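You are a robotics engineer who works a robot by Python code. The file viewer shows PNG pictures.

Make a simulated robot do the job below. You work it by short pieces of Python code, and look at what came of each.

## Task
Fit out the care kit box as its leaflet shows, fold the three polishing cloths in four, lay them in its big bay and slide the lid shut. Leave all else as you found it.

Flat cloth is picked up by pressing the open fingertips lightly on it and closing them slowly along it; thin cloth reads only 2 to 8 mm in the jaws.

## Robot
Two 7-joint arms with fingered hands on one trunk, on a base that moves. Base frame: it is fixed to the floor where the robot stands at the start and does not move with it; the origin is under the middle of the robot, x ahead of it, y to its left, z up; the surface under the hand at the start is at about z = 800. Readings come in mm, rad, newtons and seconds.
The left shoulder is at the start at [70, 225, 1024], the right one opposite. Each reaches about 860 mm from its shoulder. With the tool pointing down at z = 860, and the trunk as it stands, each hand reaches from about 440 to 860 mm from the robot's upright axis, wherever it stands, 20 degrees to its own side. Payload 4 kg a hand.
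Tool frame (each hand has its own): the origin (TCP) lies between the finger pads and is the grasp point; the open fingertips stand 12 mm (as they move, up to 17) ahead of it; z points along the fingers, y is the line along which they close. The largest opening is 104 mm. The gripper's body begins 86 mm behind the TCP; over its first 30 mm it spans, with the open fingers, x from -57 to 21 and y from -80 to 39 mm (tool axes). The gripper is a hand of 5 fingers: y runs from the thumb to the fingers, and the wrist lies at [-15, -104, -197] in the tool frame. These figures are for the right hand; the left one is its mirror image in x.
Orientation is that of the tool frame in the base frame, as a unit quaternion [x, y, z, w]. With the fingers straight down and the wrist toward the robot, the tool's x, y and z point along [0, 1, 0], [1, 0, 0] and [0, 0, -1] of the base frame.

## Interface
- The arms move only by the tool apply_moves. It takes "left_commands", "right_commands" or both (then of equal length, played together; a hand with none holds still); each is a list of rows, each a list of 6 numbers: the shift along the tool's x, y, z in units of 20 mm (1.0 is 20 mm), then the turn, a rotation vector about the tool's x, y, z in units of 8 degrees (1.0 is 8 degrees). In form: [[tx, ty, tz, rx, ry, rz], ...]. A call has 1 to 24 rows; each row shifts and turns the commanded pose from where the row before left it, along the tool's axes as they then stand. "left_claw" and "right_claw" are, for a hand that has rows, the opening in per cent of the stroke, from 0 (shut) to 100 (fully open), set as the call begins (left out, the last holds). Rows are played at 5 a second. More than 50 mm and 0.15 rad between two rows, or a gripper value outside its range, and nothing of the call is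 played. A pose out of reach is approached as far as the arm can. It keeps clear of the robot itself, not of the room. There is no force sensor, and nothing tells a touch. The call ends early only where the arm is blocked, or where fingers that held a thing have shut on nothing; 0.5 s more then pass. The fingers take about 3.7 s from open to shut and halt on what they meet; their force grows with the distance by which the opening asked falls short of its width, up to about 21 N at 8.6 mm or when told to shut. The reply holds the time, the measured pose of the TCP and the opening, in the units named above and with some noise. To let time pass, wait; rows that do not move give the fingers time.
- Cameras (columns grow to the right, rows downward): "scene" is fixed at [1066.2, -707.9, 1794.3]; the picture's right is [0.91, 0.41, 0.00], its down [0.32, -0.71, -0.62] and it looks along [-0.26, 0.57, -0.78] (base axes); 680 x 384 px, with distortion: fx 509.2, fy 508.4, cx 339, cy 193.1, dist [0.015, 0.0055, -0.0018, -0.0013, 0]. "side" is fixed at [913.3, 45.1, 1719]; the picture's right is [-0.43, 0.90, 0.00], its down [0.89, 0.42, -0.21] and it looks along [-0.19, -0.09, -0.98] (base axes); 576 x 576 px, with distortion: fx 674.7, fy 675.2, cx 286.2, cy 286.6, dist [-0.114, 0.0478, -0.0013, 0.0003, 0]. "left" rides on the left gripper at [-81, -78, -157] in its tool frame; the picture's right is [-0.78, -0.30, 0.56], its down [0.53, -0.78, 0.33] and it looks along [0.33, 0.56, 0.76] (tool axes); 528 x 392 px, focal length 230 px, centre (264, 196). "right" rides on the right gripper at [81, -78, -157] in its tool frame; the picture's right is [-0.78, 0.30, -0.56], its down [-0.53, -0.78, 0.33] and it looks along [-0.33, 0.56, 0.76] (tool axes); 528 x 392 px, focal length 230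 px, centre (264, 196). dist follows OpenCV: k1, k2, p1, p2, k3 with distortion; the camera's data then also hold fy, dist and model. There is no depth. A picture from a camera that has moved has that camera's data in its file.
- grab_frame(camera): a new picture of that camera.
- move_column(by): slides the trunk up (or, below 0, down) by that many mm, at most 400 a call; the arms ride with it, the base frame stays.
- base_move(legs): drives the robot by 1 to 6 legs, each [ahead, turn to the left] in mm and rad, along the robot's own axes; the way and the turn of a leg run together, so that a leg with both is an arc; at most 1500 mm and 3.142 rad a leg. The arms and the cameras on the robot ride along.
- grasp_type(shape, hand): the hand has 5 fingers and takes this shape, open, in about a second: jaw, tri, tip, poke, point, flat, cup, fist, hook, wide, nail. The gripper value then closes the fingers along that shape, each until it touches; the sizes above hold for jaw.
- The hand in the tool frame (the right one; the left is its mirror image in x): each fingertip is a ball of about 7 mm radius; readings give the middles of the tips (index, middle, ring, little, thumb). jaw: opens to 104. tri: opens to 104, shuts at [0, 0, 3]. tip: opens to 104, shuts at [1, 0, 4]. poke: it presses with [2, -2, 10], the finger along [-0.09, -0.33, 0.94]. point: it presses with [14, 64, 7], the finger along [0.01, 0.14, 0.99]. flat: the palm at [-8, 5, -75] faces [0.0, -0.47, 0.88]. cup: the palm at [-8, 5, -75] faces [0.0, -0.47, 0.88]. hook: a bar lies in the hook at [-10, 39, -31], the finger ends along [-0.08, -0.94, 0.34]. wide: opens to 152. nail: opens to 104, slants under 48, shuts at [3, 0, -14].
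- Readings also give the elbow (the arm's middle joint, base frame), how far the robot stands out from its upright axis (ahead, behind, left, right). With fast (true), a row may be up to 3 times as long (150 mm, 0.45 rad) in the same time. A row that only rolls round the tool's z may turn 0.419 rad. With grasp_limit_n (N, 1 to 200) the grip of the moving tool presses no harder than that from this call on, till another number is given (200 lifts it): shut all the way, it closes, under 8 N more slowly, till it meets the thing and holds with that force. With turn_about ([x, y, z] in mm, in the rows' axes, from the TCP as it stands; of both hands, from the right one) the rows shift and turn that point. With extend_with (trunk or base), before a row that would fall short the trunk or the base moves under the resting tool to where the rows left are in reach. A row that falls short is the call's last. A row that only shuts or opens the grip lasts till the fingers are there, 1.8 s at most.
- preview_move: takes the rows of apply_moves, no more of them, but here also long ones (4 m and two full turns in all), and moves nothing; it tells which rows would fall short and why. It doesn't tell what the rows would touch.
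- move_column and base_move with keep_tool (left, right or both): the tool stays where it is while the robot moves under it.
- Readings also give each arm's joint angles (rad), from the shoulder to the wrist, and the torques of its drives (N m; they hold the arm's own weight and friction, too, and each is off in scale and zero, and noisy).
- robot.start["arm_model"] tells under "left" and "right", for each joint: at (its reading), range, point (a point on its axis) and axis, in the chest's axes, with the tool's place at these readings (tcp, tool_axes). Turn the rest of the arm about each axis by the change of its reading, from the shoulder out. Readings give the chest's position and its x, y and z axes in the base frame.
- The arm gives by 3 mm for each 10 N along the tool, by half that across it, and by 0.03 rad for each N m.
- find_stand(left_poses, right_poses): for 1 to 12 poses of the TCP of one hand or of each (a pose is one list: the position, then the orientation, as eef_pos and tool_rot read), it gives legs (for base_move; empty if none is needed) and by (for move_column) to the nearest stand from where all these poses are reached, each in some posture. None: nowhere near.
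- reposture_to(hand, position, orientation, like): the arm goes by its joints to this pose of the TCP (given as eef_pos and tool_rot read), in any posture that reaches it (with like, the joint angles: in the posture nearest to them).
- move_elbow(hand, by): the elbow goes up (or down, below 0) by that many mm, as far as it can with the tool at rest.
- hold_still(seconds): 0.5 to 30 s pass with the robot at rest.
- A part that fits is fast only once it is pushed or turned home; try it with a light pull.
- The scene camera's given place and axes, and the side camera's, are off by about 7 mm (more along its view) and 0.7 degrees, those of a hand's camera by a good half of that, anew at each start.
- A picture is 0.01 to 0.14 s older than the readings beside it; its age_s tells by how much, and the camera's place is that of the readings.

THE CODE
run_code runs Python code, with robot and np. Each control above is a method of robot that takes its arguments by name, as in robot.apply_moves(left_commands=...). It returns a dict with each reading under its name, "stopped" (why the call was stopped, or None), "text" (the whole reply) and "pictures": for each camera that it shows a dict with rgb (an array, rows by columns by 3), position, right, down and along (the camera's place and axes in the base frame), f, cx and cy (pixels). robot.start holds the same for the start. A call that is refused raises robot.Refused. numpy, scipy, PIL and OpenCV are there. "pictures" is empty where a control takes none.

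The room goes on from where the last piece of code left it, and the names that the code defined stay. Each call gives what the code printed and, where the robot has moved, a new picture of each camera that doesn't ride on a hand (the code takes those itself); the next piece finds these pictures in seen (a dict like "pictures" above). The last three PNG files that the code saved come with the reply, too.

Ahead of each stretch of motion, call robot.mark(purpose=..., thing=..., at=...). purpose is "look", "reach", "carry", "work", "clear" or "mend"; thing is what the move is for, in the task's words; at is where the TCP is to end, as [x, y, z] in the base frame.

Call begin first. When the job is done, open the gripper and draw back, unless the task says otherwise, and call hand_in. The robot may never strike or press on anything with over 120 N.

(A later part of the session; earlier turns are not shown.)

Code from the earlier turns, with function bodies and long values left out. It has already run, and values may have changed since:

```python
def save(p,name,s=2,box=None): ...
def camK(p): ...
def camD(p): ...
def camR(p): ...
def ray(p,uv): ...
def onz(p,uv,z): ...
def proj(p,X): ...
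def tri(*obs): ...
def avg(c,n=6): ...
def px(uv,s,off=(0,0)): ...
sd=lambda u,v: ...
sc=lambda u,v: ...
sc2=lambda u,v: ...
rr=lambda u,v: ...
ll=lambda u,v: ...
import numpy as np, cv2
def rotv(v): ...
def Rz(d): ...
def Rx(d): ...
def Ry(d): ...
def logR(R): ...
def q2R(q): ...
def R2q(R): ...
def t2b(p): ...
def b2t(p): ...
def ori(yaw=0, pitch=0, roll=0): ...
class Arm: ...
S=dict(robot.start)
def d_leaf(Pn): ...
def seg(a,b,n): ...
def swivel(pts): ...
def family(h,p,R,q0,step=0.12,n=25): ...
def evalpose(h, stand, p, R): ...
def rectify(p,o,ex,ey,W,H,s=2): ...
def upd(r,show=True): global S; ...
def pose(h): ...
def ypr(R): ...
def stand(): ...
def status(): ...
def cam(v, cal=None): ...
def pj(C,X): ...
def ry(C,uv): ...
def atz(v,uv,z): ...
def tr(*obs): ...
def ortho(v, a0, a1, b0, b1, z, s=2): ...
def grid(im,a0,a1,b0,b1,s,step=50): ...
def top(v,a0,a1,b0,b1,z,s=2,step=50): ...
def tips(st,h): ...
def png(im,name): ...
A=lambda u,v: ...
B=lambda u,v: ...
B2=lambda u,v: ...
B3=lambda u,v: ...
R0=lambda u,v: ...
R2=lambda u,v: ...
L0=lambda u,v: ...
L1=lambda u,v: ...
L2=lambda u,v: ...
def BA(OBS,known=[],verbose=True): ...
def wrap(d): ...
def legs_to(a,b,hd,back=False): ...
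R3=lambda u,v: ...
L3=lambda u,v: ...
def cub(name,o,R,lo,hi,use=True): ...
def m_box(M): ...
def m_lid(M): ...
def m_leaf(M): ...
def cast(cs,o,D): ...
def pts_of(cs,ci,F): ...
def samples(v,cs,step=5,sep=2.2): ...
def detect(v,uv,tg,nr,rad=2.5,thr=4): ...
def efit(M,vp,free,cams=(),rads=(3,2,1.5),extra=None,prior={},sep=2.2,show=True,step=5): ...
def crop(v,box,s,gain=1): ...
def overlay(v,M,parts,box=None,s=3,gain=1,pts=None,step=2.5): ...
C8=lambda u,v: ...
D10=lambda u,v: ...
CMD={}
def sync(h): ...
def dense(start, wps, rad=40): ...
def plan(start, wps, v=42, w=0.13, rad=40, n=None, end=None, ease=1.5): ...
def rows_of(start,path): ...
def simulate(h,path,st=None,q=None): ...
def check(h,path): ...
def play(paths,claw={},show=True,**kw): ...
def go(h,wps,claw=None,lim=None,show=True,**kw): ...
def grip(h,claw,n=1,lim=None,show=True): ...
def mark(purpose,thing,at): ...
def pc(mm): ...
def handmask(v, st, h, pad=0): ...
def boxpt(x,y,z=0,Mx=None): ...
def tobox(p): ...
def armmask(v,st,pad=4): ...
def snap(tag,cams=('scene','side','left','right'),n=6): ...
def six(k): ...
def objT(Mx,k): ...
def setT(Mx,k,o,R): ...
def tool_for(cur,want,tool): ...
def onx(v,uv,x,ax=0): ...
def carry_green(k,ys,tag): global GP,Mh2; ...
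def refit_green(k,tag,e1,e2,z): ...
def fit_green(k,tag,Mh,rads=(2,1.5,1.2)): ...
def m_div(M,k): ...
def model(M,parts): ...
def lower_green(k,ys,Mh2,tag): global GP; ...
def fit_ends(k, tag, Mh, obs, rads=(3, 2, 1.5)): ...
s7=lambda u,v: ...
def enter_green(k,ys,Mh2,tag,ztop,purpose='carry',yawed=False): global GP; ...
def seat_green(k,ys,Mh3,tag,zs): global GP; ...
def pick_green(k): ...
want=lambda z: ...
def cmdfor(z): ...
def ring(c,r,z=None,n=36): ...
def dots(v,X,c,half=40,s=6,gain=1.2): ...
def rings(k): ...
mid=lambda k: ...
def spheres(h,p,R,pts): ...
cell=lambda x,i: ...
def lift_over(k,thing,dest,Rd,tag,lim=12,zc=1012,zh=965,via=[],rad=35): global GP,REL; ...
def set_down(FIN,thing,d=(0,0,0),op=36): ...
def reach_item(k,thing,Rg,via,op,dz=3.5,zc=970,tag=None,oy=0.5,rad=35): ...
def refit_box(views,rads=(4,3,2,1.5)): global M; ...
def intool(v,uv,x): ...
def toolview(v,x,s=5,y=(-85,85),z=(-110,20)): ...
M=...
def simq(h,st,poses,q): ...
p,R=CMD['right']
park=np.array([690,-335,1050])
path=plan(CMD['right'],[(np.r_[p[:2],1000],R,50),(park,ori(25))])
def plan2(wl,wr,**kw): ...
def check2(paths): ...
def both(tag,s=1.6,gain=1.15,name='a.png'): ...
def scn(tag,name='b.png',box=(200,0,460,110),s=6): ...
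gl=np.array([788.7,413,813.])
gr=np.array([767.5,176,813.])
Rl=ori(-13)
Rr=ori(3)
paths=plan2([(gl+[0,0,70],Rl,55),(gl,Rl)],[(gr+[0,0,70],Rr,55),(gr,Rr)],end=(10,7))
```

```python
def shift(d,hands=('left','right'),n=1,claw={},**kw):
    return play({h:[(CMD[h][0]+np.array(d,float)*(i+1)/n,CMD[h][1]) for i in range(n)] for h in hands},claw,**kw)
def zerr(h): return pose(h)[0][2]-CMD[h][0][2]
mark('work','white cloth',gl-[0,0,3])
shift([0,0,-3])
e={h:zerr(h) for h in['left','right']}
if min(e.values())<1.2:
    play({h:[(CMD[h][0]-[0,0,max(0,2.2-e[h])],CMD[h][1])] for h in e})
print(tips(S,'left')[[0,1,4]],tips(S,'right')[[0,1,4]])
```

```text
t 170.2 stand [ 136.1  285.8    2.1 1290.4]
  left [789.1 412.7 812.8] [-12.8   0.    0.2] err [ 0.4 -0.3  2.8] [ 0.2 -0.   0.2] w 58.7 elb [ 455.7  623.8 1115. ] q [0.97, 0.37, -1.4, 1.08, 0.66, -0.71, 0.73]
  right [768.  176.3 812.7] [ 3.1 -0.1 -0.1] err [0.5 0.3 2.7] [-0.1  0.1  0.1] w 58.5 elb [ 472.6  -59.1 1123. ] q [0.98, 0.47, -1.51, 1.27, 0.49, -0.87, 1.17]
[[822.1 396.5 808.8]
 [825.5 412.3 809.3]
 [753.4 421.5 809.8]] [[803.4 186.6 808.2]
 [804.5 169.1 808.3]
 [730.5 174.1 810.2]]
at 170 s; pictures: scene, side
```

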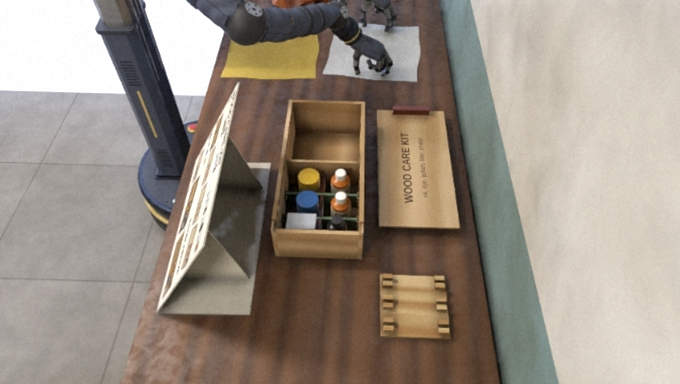

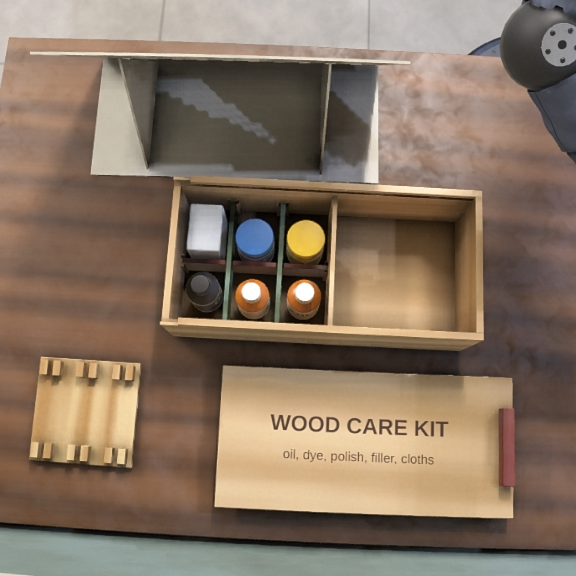

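```python
import inspect
status()
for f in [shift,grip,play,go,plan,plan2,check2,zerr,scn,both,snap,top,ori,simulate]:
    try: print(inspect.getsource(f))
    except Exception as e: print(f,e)
```

```text
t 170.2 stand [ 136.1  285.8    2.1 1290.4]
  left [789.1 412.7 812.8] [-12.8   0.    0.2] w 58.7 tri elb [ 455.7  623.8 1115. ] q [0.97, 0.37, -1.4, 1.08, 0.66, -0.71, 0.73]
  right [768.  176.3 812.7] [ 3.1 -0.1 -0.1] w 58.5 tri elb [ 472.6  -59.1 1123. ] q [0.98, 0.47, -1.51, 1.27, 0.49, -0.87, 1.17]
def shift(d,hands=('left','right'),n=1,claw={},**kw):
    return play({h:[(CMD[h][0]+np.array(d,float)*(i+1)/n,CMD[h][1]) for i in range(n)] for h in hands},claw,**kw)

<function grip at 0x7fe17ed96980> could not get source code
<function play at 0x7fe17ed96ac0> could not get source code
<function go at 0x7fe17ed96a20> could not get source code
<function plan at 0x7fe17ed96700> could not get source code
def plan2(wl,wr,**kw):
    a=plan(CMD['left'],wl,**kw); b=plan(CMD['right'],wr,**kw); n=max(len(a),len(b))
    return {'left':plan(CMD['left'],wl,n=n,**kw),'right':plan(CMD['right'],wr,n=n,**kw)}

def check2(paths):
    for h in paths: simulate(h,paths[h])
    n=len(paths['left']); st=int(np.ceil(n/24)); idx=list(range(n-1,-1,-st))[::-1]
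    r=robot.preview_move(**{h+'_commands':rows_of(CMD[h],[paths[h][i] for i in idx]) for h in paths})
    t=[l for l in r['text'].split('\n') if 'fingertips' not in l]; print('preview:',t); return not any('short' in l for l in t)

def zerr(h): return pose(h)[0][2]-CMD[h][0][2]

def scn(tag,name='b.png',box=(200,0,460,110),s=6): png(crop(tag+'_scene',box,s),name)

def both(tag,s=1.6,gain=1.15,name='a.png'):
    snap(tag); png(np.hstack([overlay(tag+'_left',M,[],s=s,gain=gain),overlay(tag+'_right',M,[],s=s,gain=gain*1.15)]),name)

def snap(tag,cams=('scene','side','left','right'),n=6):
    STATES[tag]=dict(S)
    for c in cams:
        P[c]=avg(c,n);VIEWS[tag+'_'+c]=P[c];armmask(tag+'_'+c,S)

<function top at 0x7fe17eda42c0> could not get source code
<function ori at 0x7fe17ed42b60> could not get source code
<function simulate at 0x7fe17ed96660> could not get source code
at 170 s; pictures: none, as the robot has not moved
```

```python
both('38'); scn('38')
```

```text
at 170 s; pictures: a.png, b.png
```

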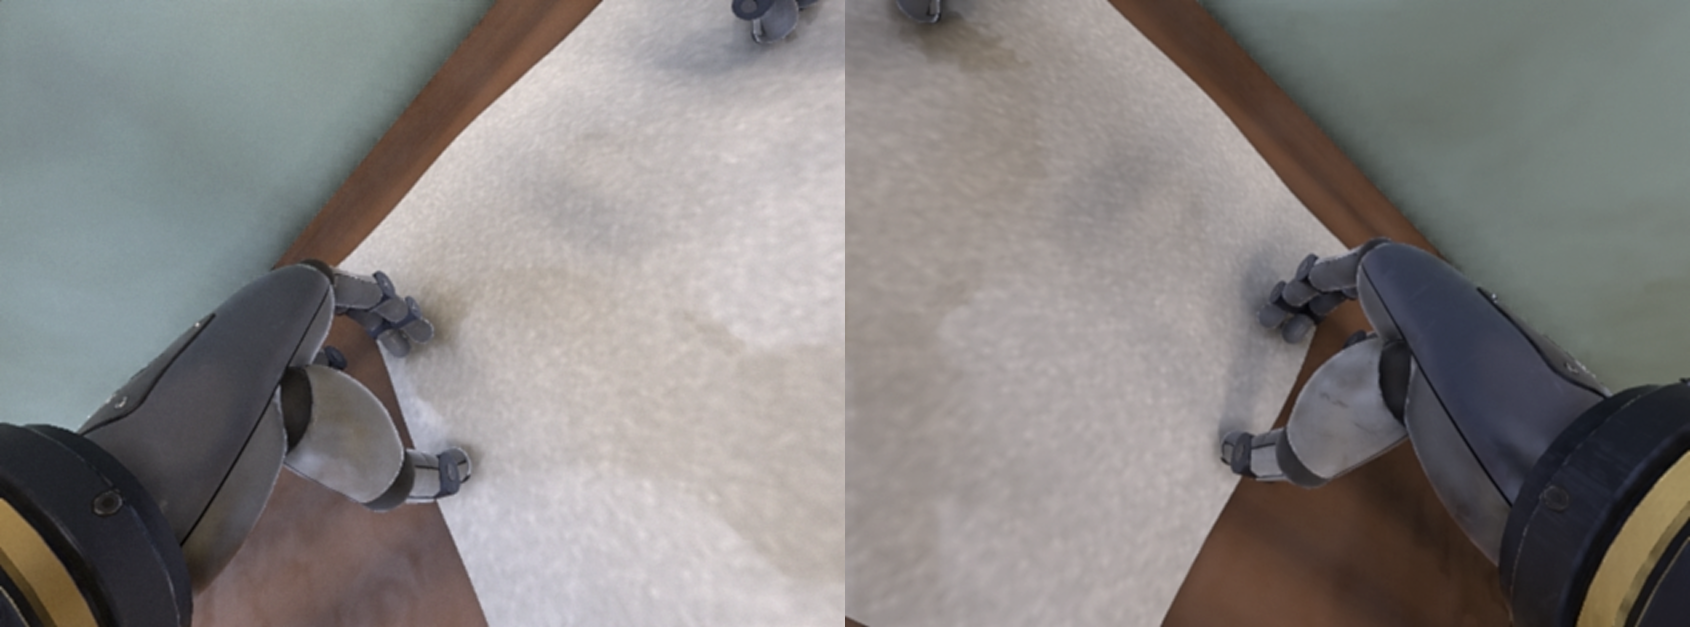

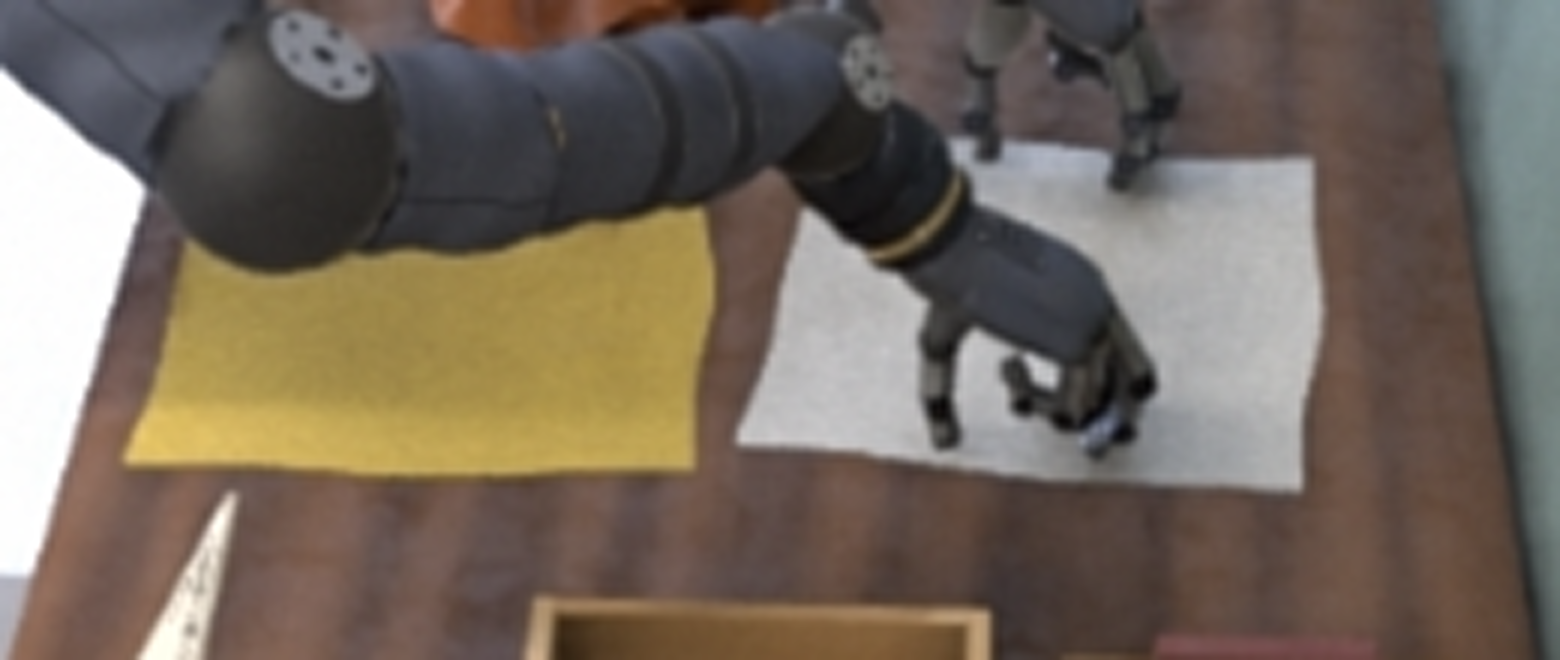

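```python
mark('work','white cloth',[778,295,811])
shift([0,0,0.7],n=10,claw={'left':0,'right':0})
both('39'); scn('39'); print(tips(S,'left'),tips(S,'right'))
```

```text
t 175.0 stand [ 136.1  285.8    2.1 1290.2]
  left [789.4 410.9 814.2] [-12.9   0.3  -0.2] err [ 0.7 -2.1  3.5] [-0.3 -0.3  0.1] w 0.0 elb [ 456.1  624.7 1115. ] q [0.97, 0.37, -1.4, 1.08, 0.66, -0.71, 0.73]
  right [767.2 177.7 813.5] [ 3.2 -0.1  0.1] err [-0.3  1.7  2.8] [0.1 0.1 0.2] w 0.0 elb [ 472.2  -60.1 1123. ] q [0.98, 0.47, -1.51, 1.28, 0.49, -0.87, 1.17]
[[789.1 400.5 810.1]
 [795.3 418.3 809.8]
 [789.9 436.9 879.8]
 [790.8 449.  885.8]
 [778.7 414.7 810. ]] [[768.8 186.  808.5]
 [772.8 169.5 809.6]
 [764.1 152.7 879.2]
 [763.3 140.2 883.5]
 [756.1 177.6 809.6]]
at 175 s; pictures: scene, side, a.png, b.png
```

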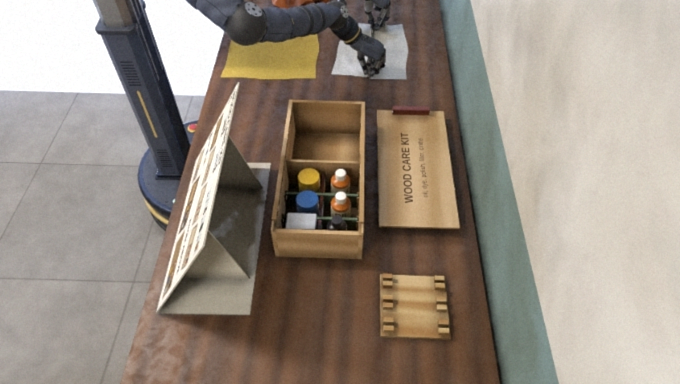

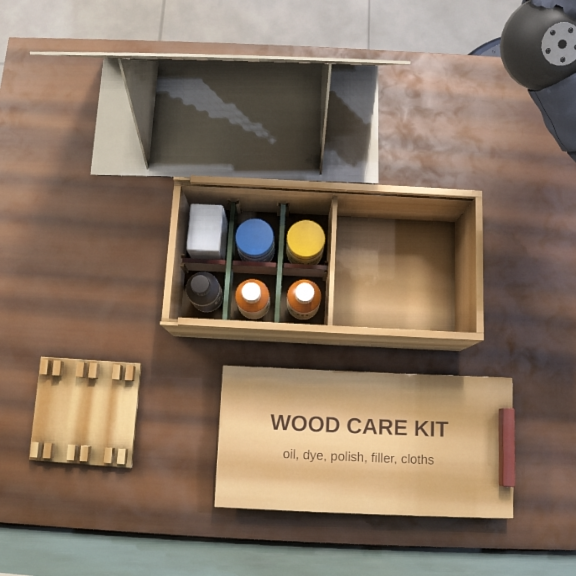

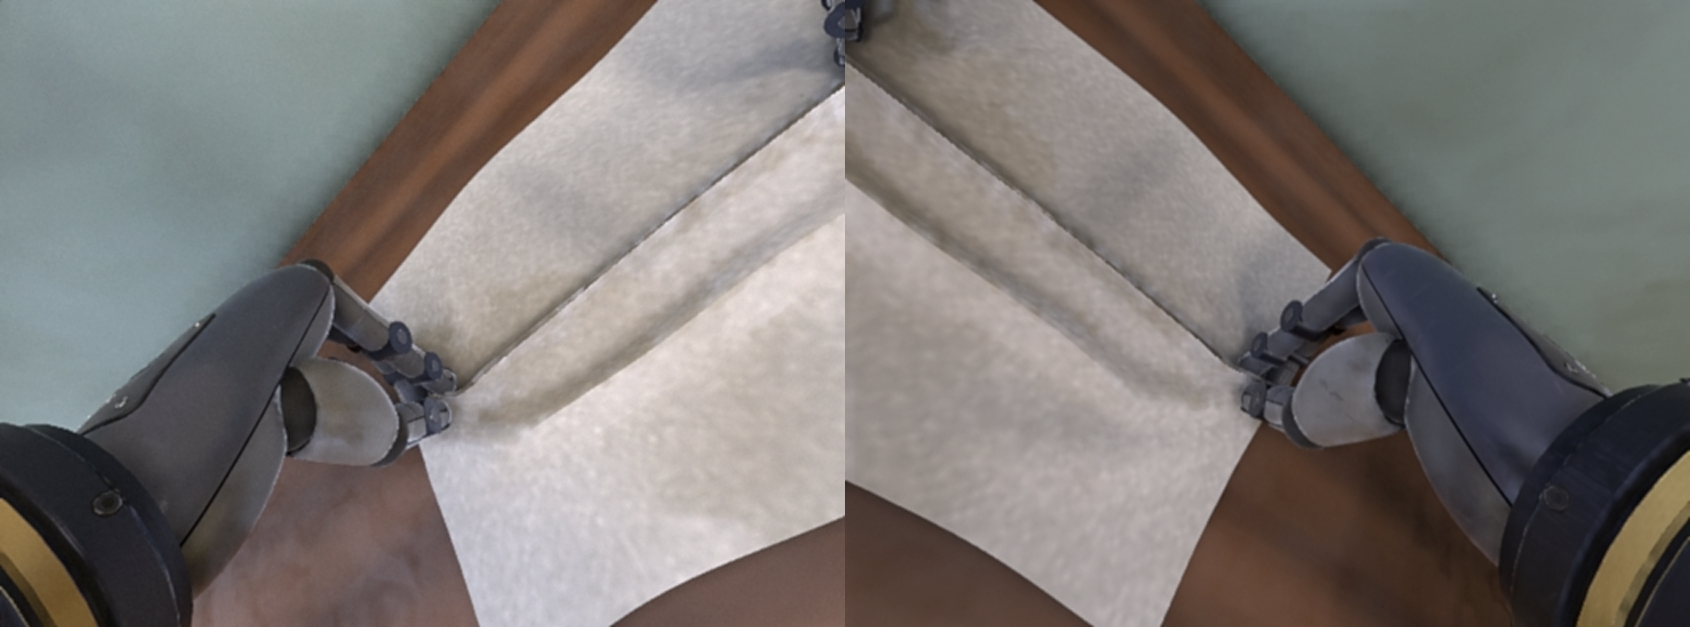

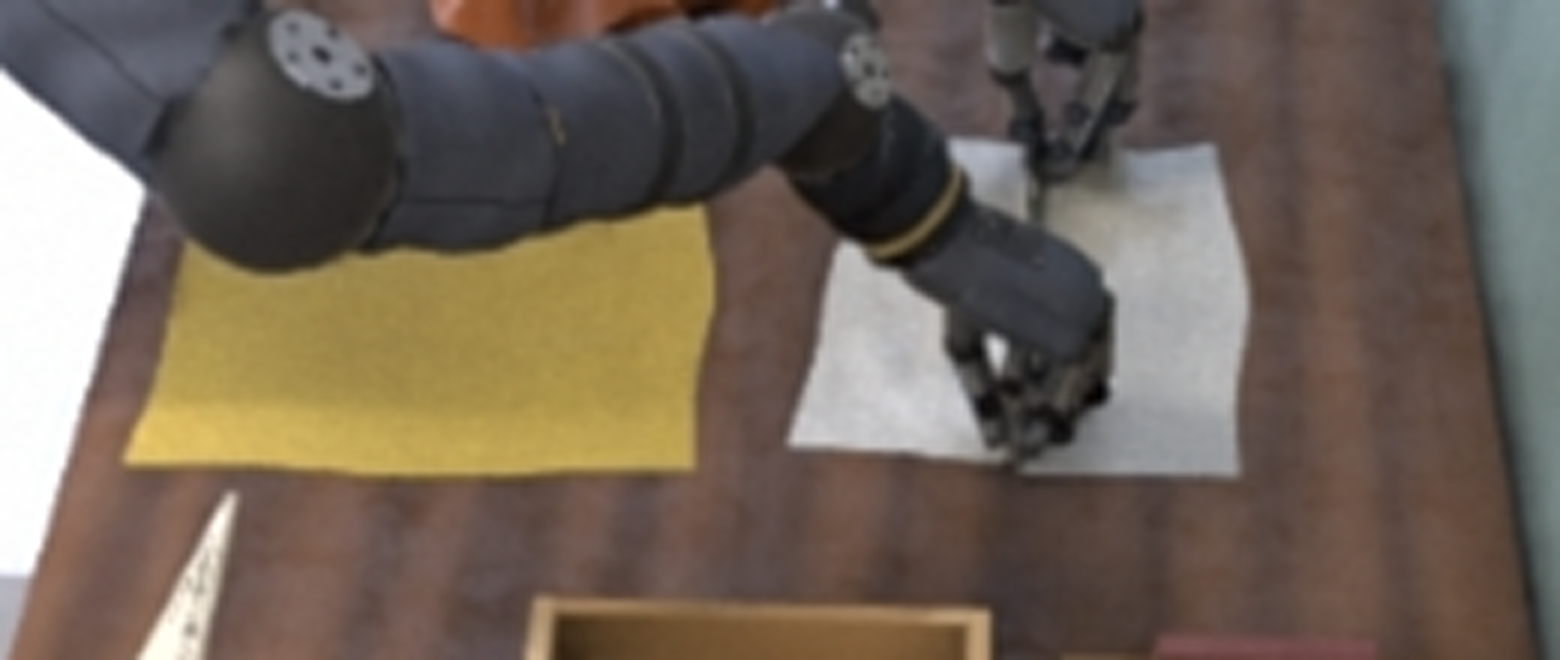

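```python
mark('work','white cloth',[778,295,990])
shift([0,0,45],n=3)
both('40'); scn('40'); print(tips(S,'left'),tips(S,'right'))
```

```text
t 176.0 stand [ 137.1  285.9    2.1 1290.2]
  left [788.8 411.  856.5] [-12.9   0.1  -0.1] err [ 0.1 -2.   0.8] [-0.1 -0.1  0.1] w 0.0 elb [ 457.6  641.4 1130. ] q [1.01, 0.43, -1.38, 1.21, 0.68, -0.82, 0.74]
  right [767.2 176.7 856.2] [ 3.2 -0.3 -0. ] err [-0.3  0.7  0.5] [-0.   0.3  0.2] w 0.0 elb [ 474.6  -75.1 1139. ] q [1.03, 0.52, -1.48, 1.4, 0.54, -0.97, 1.15]
[[788.5 400.6 852.4]
 [794.7 418.5 852.1]
 [789.6 436.9 922.2]
 [790.5 448.9 928.2]
 [778.5 413.4 852.5]] [[768.8 185.  851.2]
 [772.8 168.5 852.3]
 [764.3 151.9 921.9]
 [763.5 139.4 926.3]
 [756.1 176.6 852.3]]
at 176 s; pictures: scene, side, a.png, b.png
```

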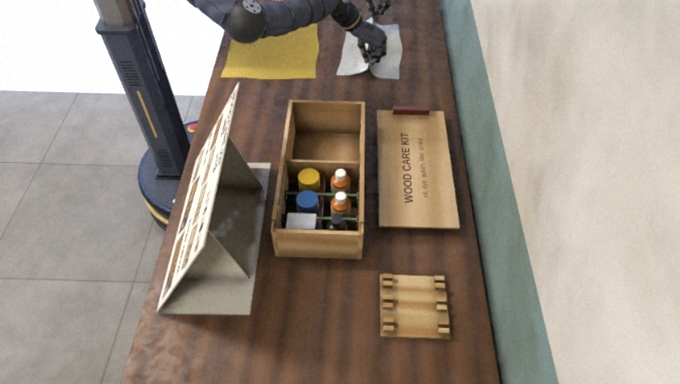

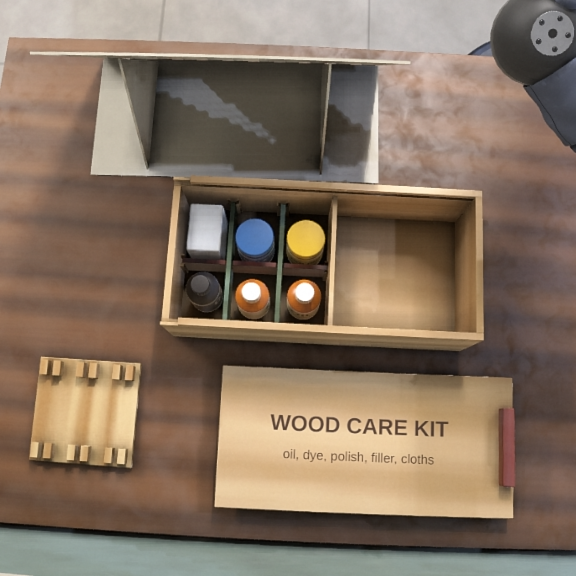

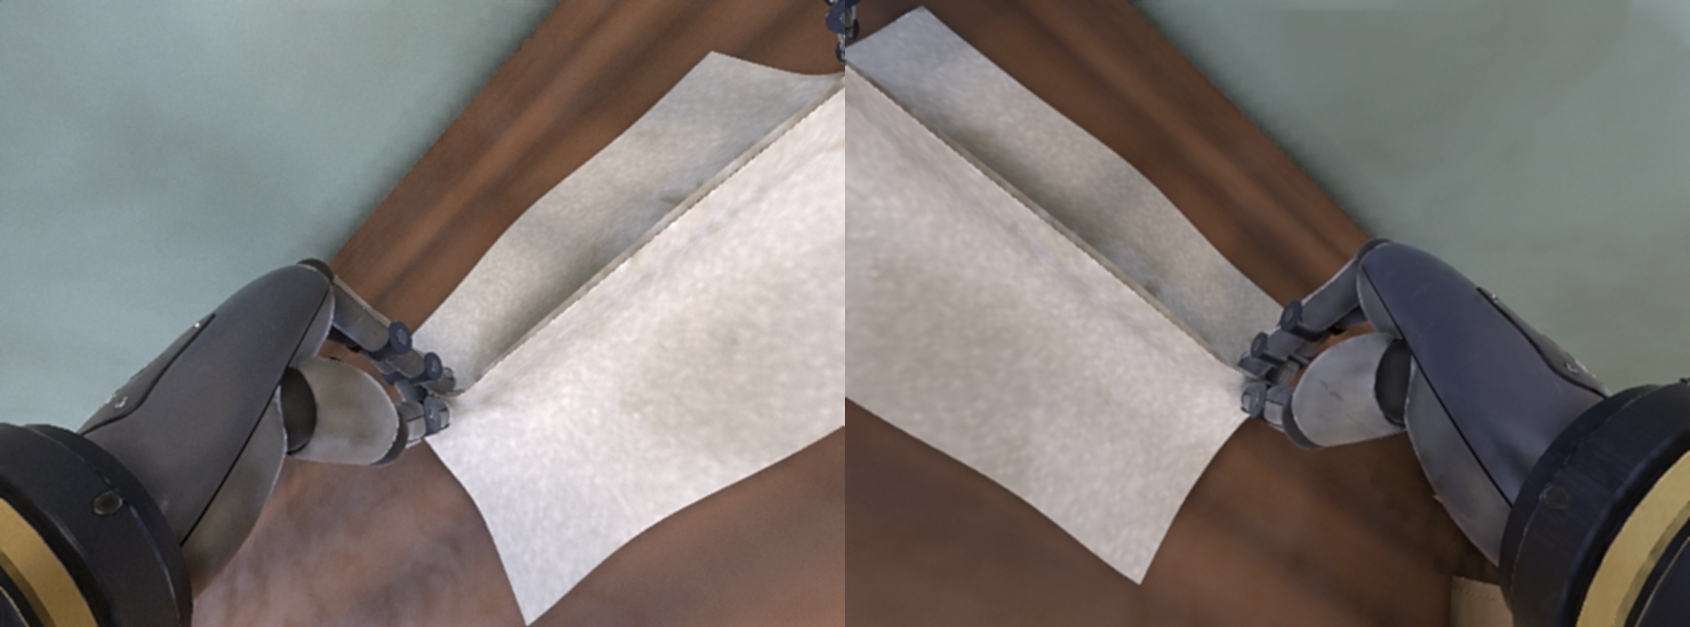

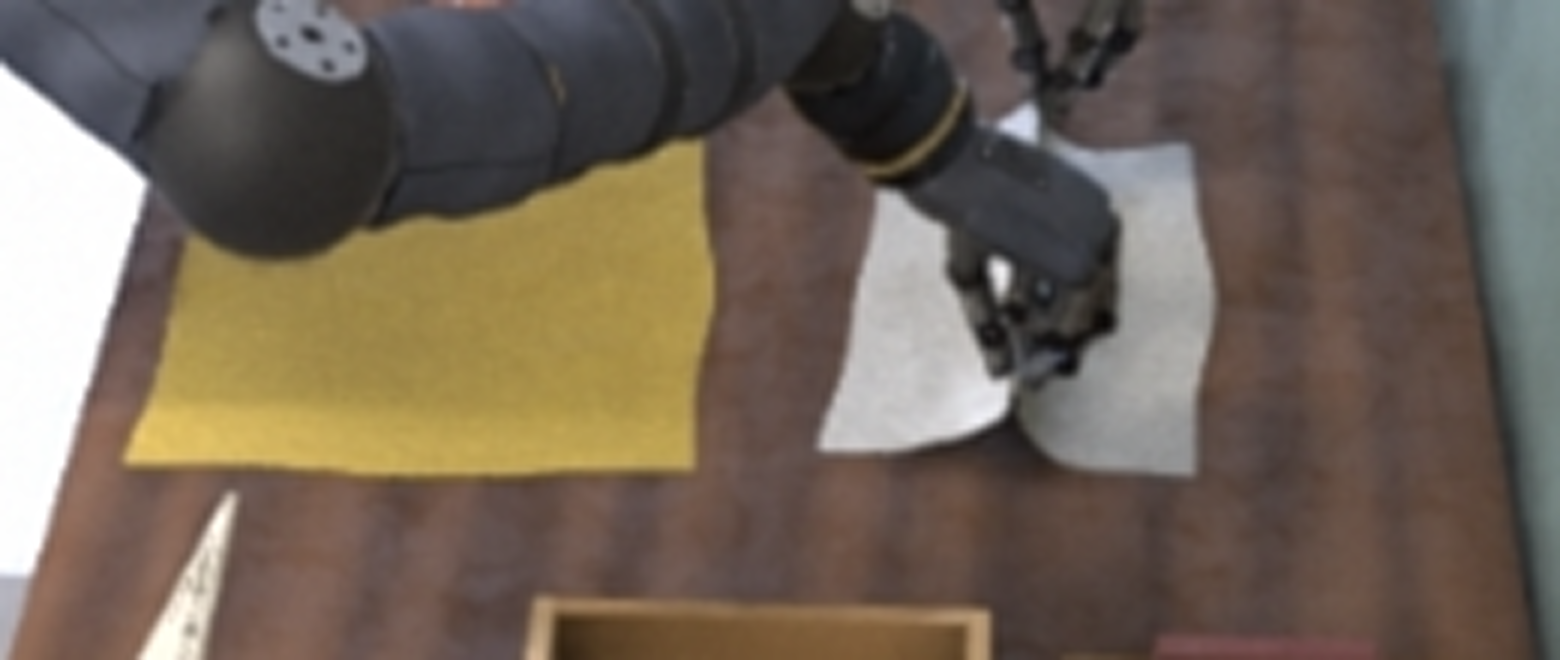

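```python
pl,pr=CMD['left'][0],CMD['right'][0]
paths=plan2([([pl[0]+12,pl[1],962],None)],[([pr[0]+12,pr[1],962],None)],v=25)
if check2(paths): play(paths)
both('41'); scn('41')
```

```text
sim left rows 6 ikerr 0.000 leaflet 557 swivel 75..76 (end 75) reach 547 limit 0.84 q [1.16, 0.48, -1.32, 1.35, 0.82, -1.01, 0.69]
sim right rows 6 ikerr 0.000 leaflet 84 swivel 80..81 (end 80) reach 514 limit 0.86 q [1.19, 0.58, -1.42, 1.54, 0.7, -1.14, 1.07]
preview: ['every row is in reach']
t 177.7 stand [ 137.3  285.9    2.1 1290.8]
  left [800.8 411.6 962. ] [-12.8  -0.   -0.2] err [ 0.1 -1.4  0. ] [-0.2  0.   0.2] w 0.0 elb [ 472.5  659.  1177. ] q [1.17, 0.48, -1.33, 1.36, 0.82, -1.01, 0.7]
  right [779.1 176.8 962.4] [ 3.1 -0.3 -0. ] err [-0.4  0.8  0.4] [-0.   0.3  0.1] w 0.0 elb [ 490.   -90.2 1191. ] q [1.2, 0.58, -1.44, 1.54, 0.71, -1.14, 1.08]
at 179 s; pictures: scene, side, a.png, b.png
```

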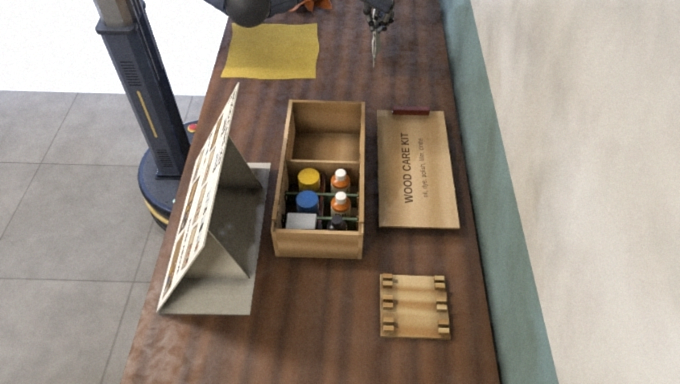

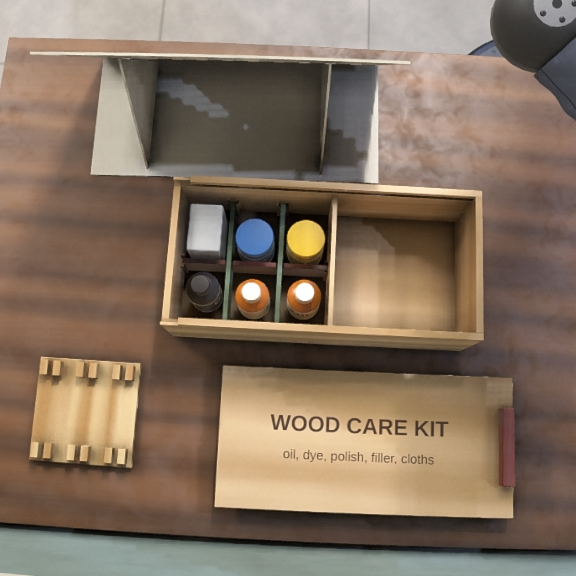

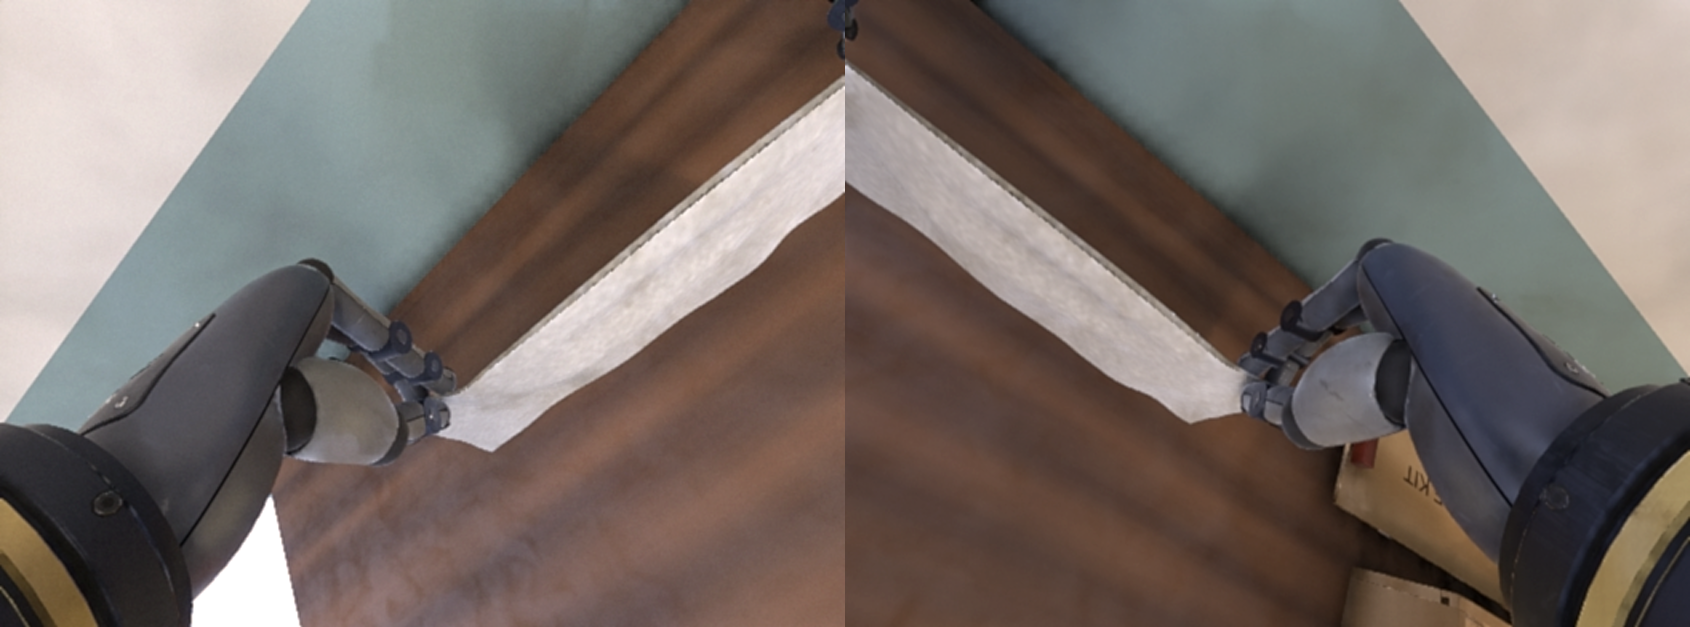

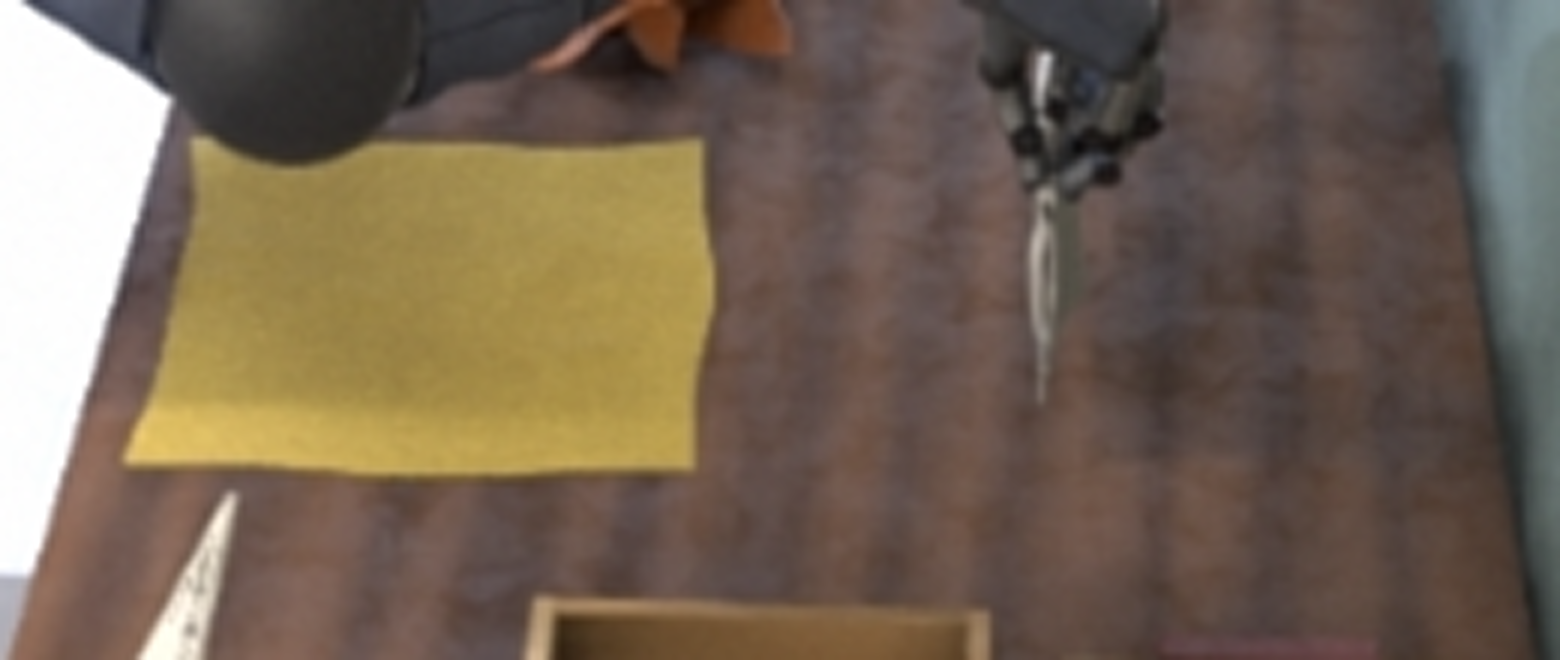

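```python
mark('work','white cloth',[645,294,824])
paths=plan2([([795,413,945],ori(-9,4),15),([645,413,825],ori(-8,20))],[([793,175,945],ori(7,4),15),([645,175,825],ori(8,20))],v=16)
if check2(paths): play(paths)
both('42'); scn('42')
```

```text
sim left rows 15 ikerr 0.000 leaflet 518 swivel 70..76 (end 70) reach 520 limit 0.71 q [0.58, 0.68, -1.38, 1.8, -0.32, -0.94, 1.47]
sim right rows 15 ikerr 0.000 leaflet 39 swivel 78..82 (end 78) reach 492 limit 0.68 q [0.68, 0.73, -1.53, 1.84, -0.33, -1.03, 1.64]
preview: ['every row is in reach']
t 182.4 stand [ 137.2  285.6    2.1 1290.9]
  left [645.4 411.8 825.8] [-7.9 19.9 -0. ] err [ 0.4 -1.2  0.8] [-0.   0.1  0.1] w 0.0 elb [ 341.2  710.4 1067. ] q [0.57, 0.68, -1.37, 1.8, -0.32, -0.94, 1.46]
  right [645.2 175.8 825. ] [ 8.1 20.   0.1] err [0.2 0.8 0. ] [0.1 0.1 0.1] w 0.0 elb [ 385.9 -134.6 1089. ] q [0.68, 0.73, -1.53, 1.83, -0.33, -1.03, 1.63]
at 182 s; pictures: scene, side, a.png, b.png
```

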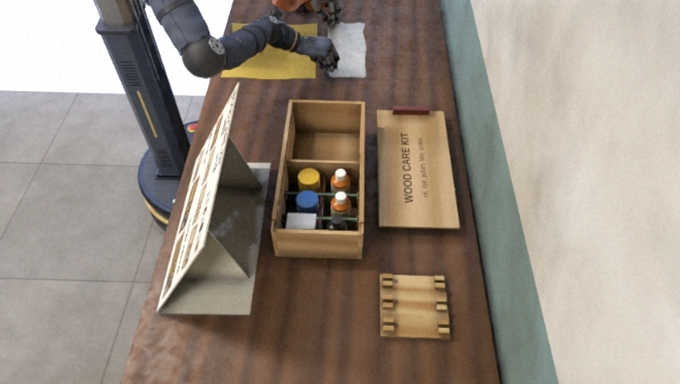

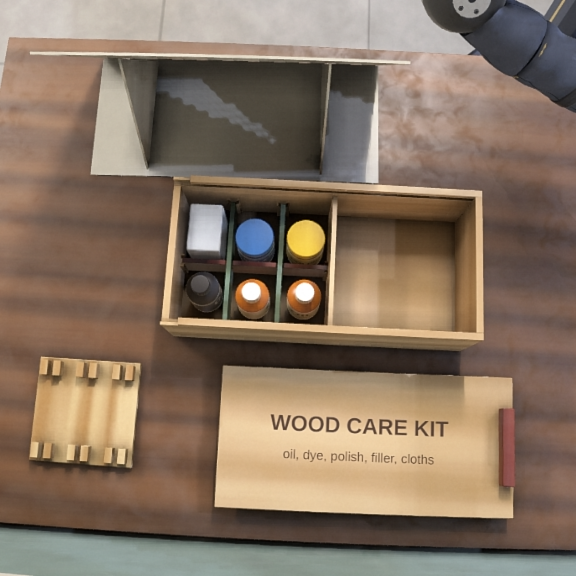

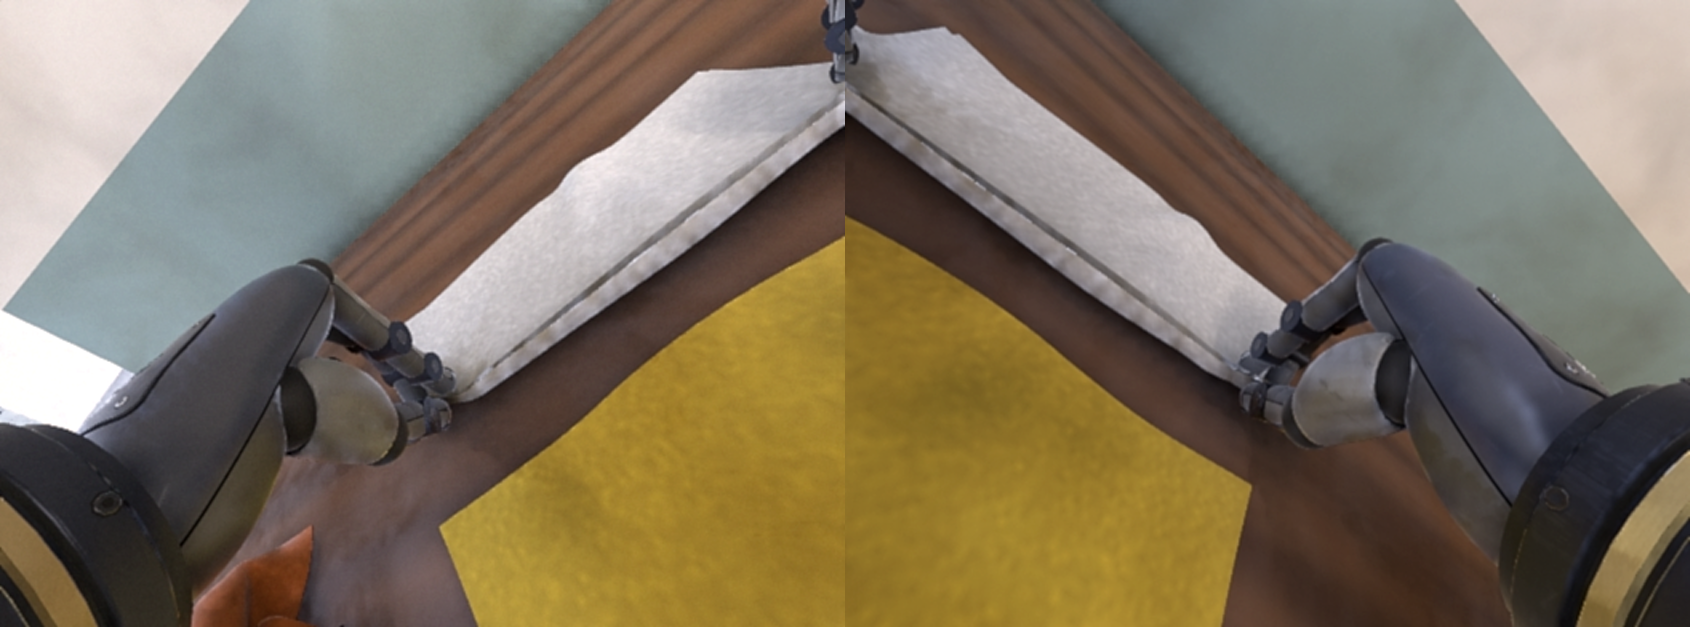

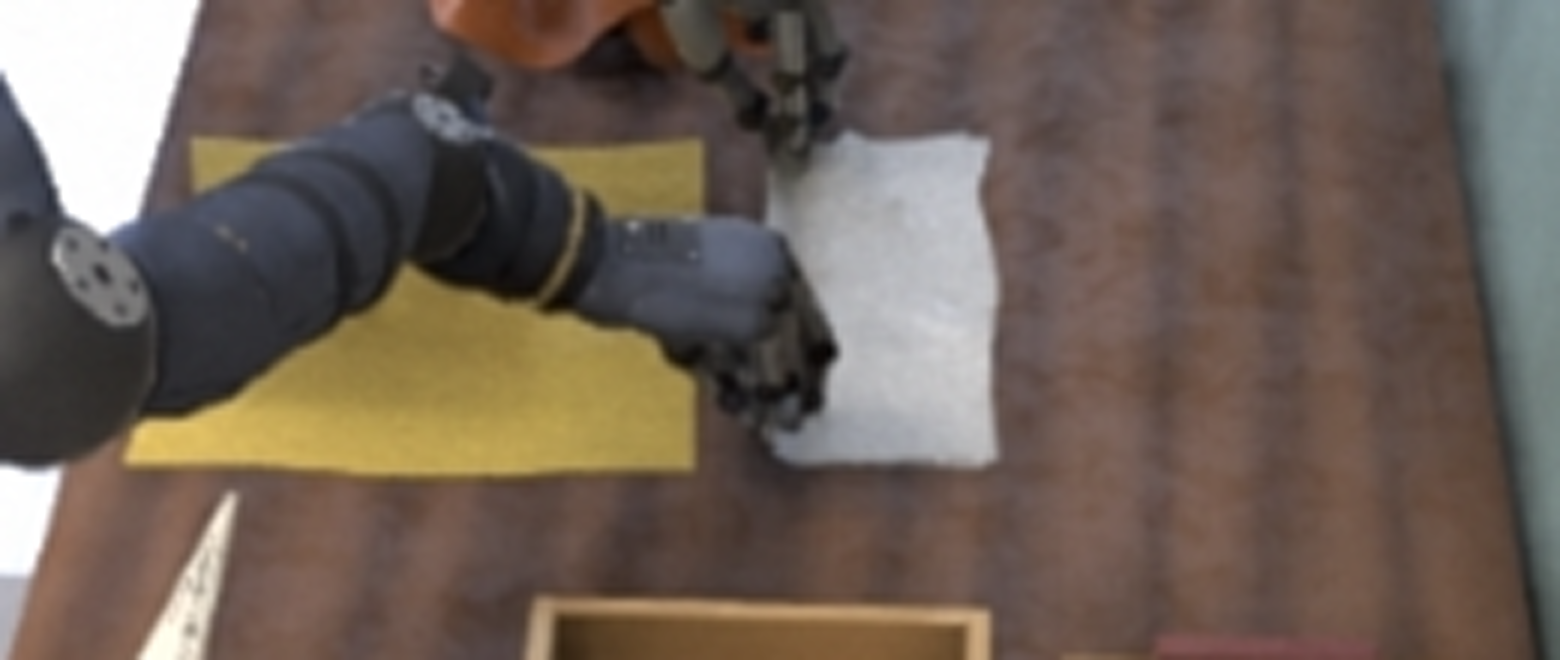

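```python
for uv in [(998,463),(990,138),(1000,285),(790,465),(850,132)]:
    print(uv,atz('42_scene',px(uv,6,(200,0)),805))
print(atz('42_left',px((700,72),1.6,(0,0)),805),atz('42_right',px((945-845,28),1.6,(0,0)),805),atz('42_right',px((960-845,36),1.6,(0,0)),803))
png(np.hstack([crop('42_left',(240,30,528,290),3),crop('42_right',(0,10,288,270),3)]),'a.png')
print({k:S[k] for k in S if 'out' in k})
```

```text
(998, 463) [757.4 156.8 805. ]
(990, 138) [754.6 435.4 805. ]
(1000, 285) [759.3 302.2 805. ]
(790, 465) [654.  152.2 805. ]
(850, 132) [677.1 438.8 805. ]
[749.8 168.5 805. ] [741.5 441.  805. ] [749.1 438.2 803. ]
{'stands out': [550.0, 270.0, 490.0, 500.0], "right joints allow a turn about the tool's z of": [2.269, -5.76], "left joints allow a turn about the tool's z of": [5.76, -2.443]}
at 182 s; pictures: a.png
```

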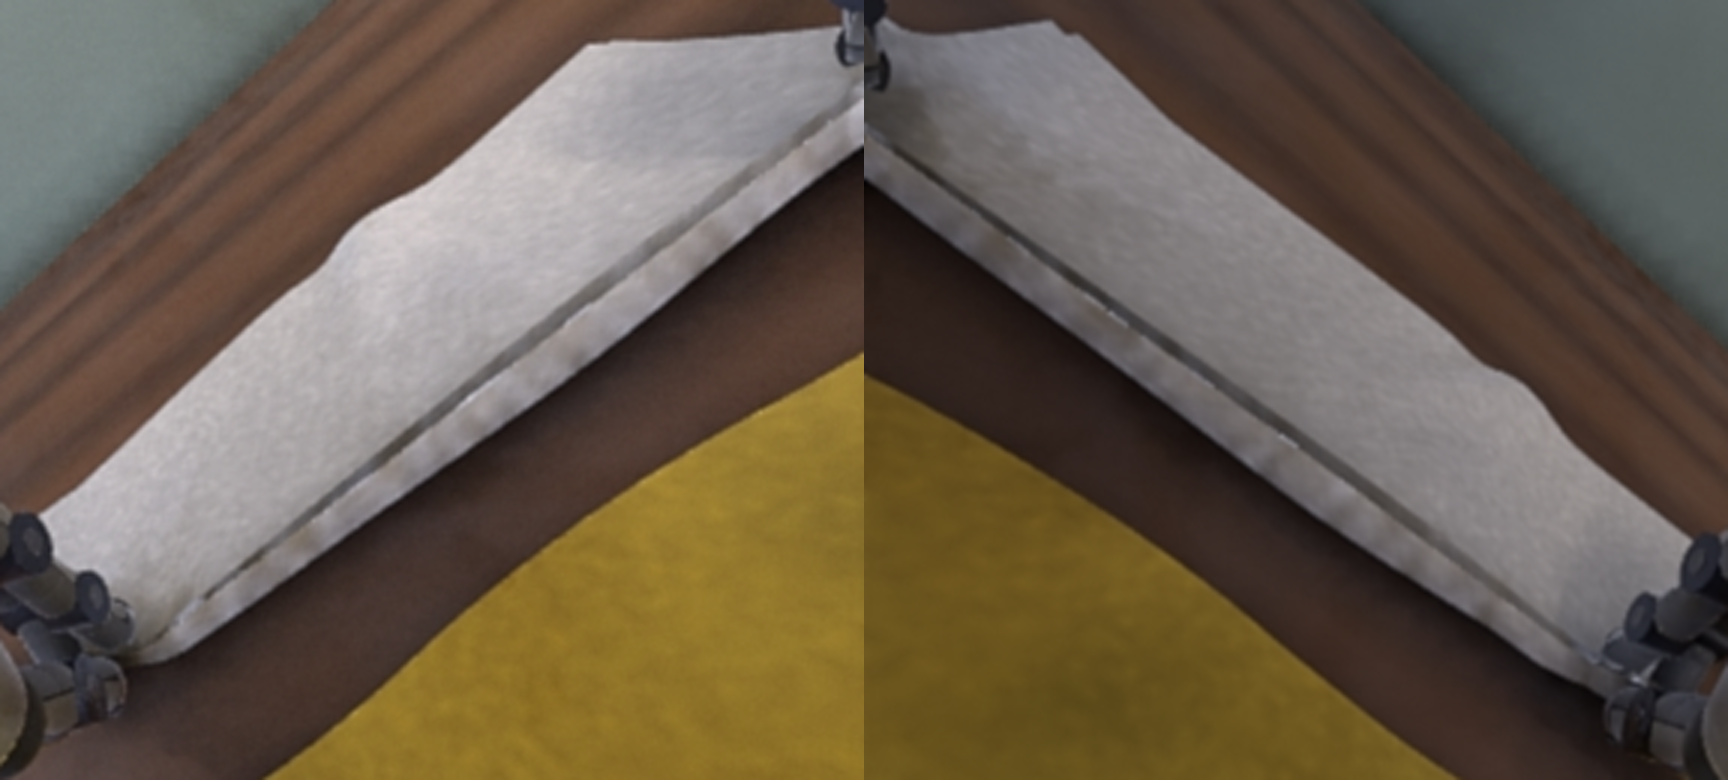

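```python
mark('clear','white cloth',[660,294,900])
shift([-2,0,1],n=5,claw={'left':pc(30),'right':pc(30)})
both('43a')
paths=plan2([([640,415,850],ori(-12,16),15),([655,425,900],ori(-25,8))],[([640,173,850],ori(12,16),15),([655,163,900],ori(25,8))],v=25)
if check2(paths): play(paths)
both('43',name='c.png'); scn('43')
```

```text
t 184.4 stand [ 137.1  285.9    2.1 1290.9]
  left [643.5 412.1 826.6] [-7.9 20.   0.1] err [ 0.5 -0.9  0.6] [0.1 0.  0.2] w 29.9 elb [ 340.3  710.8 1067. ] q [0.57, 0.68, -1.37, 1.81, -0.32, -0.95, 1.46]
  right [642.9 175.6 826.5] [ 8.1 19.9  0. ] err [-0.1  0.6  0.5] [0.  0.1 0.1] w 30.8 elb [ 384.6 -135.2 1089. ] q [0.68, 0.73, -1.53, 1.84, -0.33, -1.04, 1.63]
sim left rows 5 ikerr 0.000 leaflet 520 swivel 71..84 (end 84) reach 422 limit 0.60 q [0.95, 0.83, -1.49, 1.91, 0.42, -0.79, 0.96]
sim right rows 5 ikerr 0.000 leaflet 43 swivel 79..90 (end 90) reach 413 limit 0.55 q [1.04, 0.89, -1.61, 1.96, 0.34, -0.8, 1.14]
preview: ['every row is in reach']
t 185.9 stand [ 137.2  285.7    2.1 1290.5]
  left [655.1 424.  900.8] [-25.    8.    0.2] err [ 0.1 -1.   0.8] [ 0.2 -0.1  0.1] w 29.9 elb [ 386.   750.3 1156. ] q [0.96, 0.83, -1.49, 1.91, 0.41, -0.8, 0.97]
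  right [655.1 163.4 900.6] [24.8  8.   0.3] err [0.1 0.4 0.6] [ 0.3  0.1 -0.2] w 30.8 elb [ 415.4 -172.9 1176. ] q [1.04, 0.89, -1.61, 1.96, 0.34, -0.8, 1.14]
at 186 s; pictures: scene, side, a.png, c.png, b.png
```

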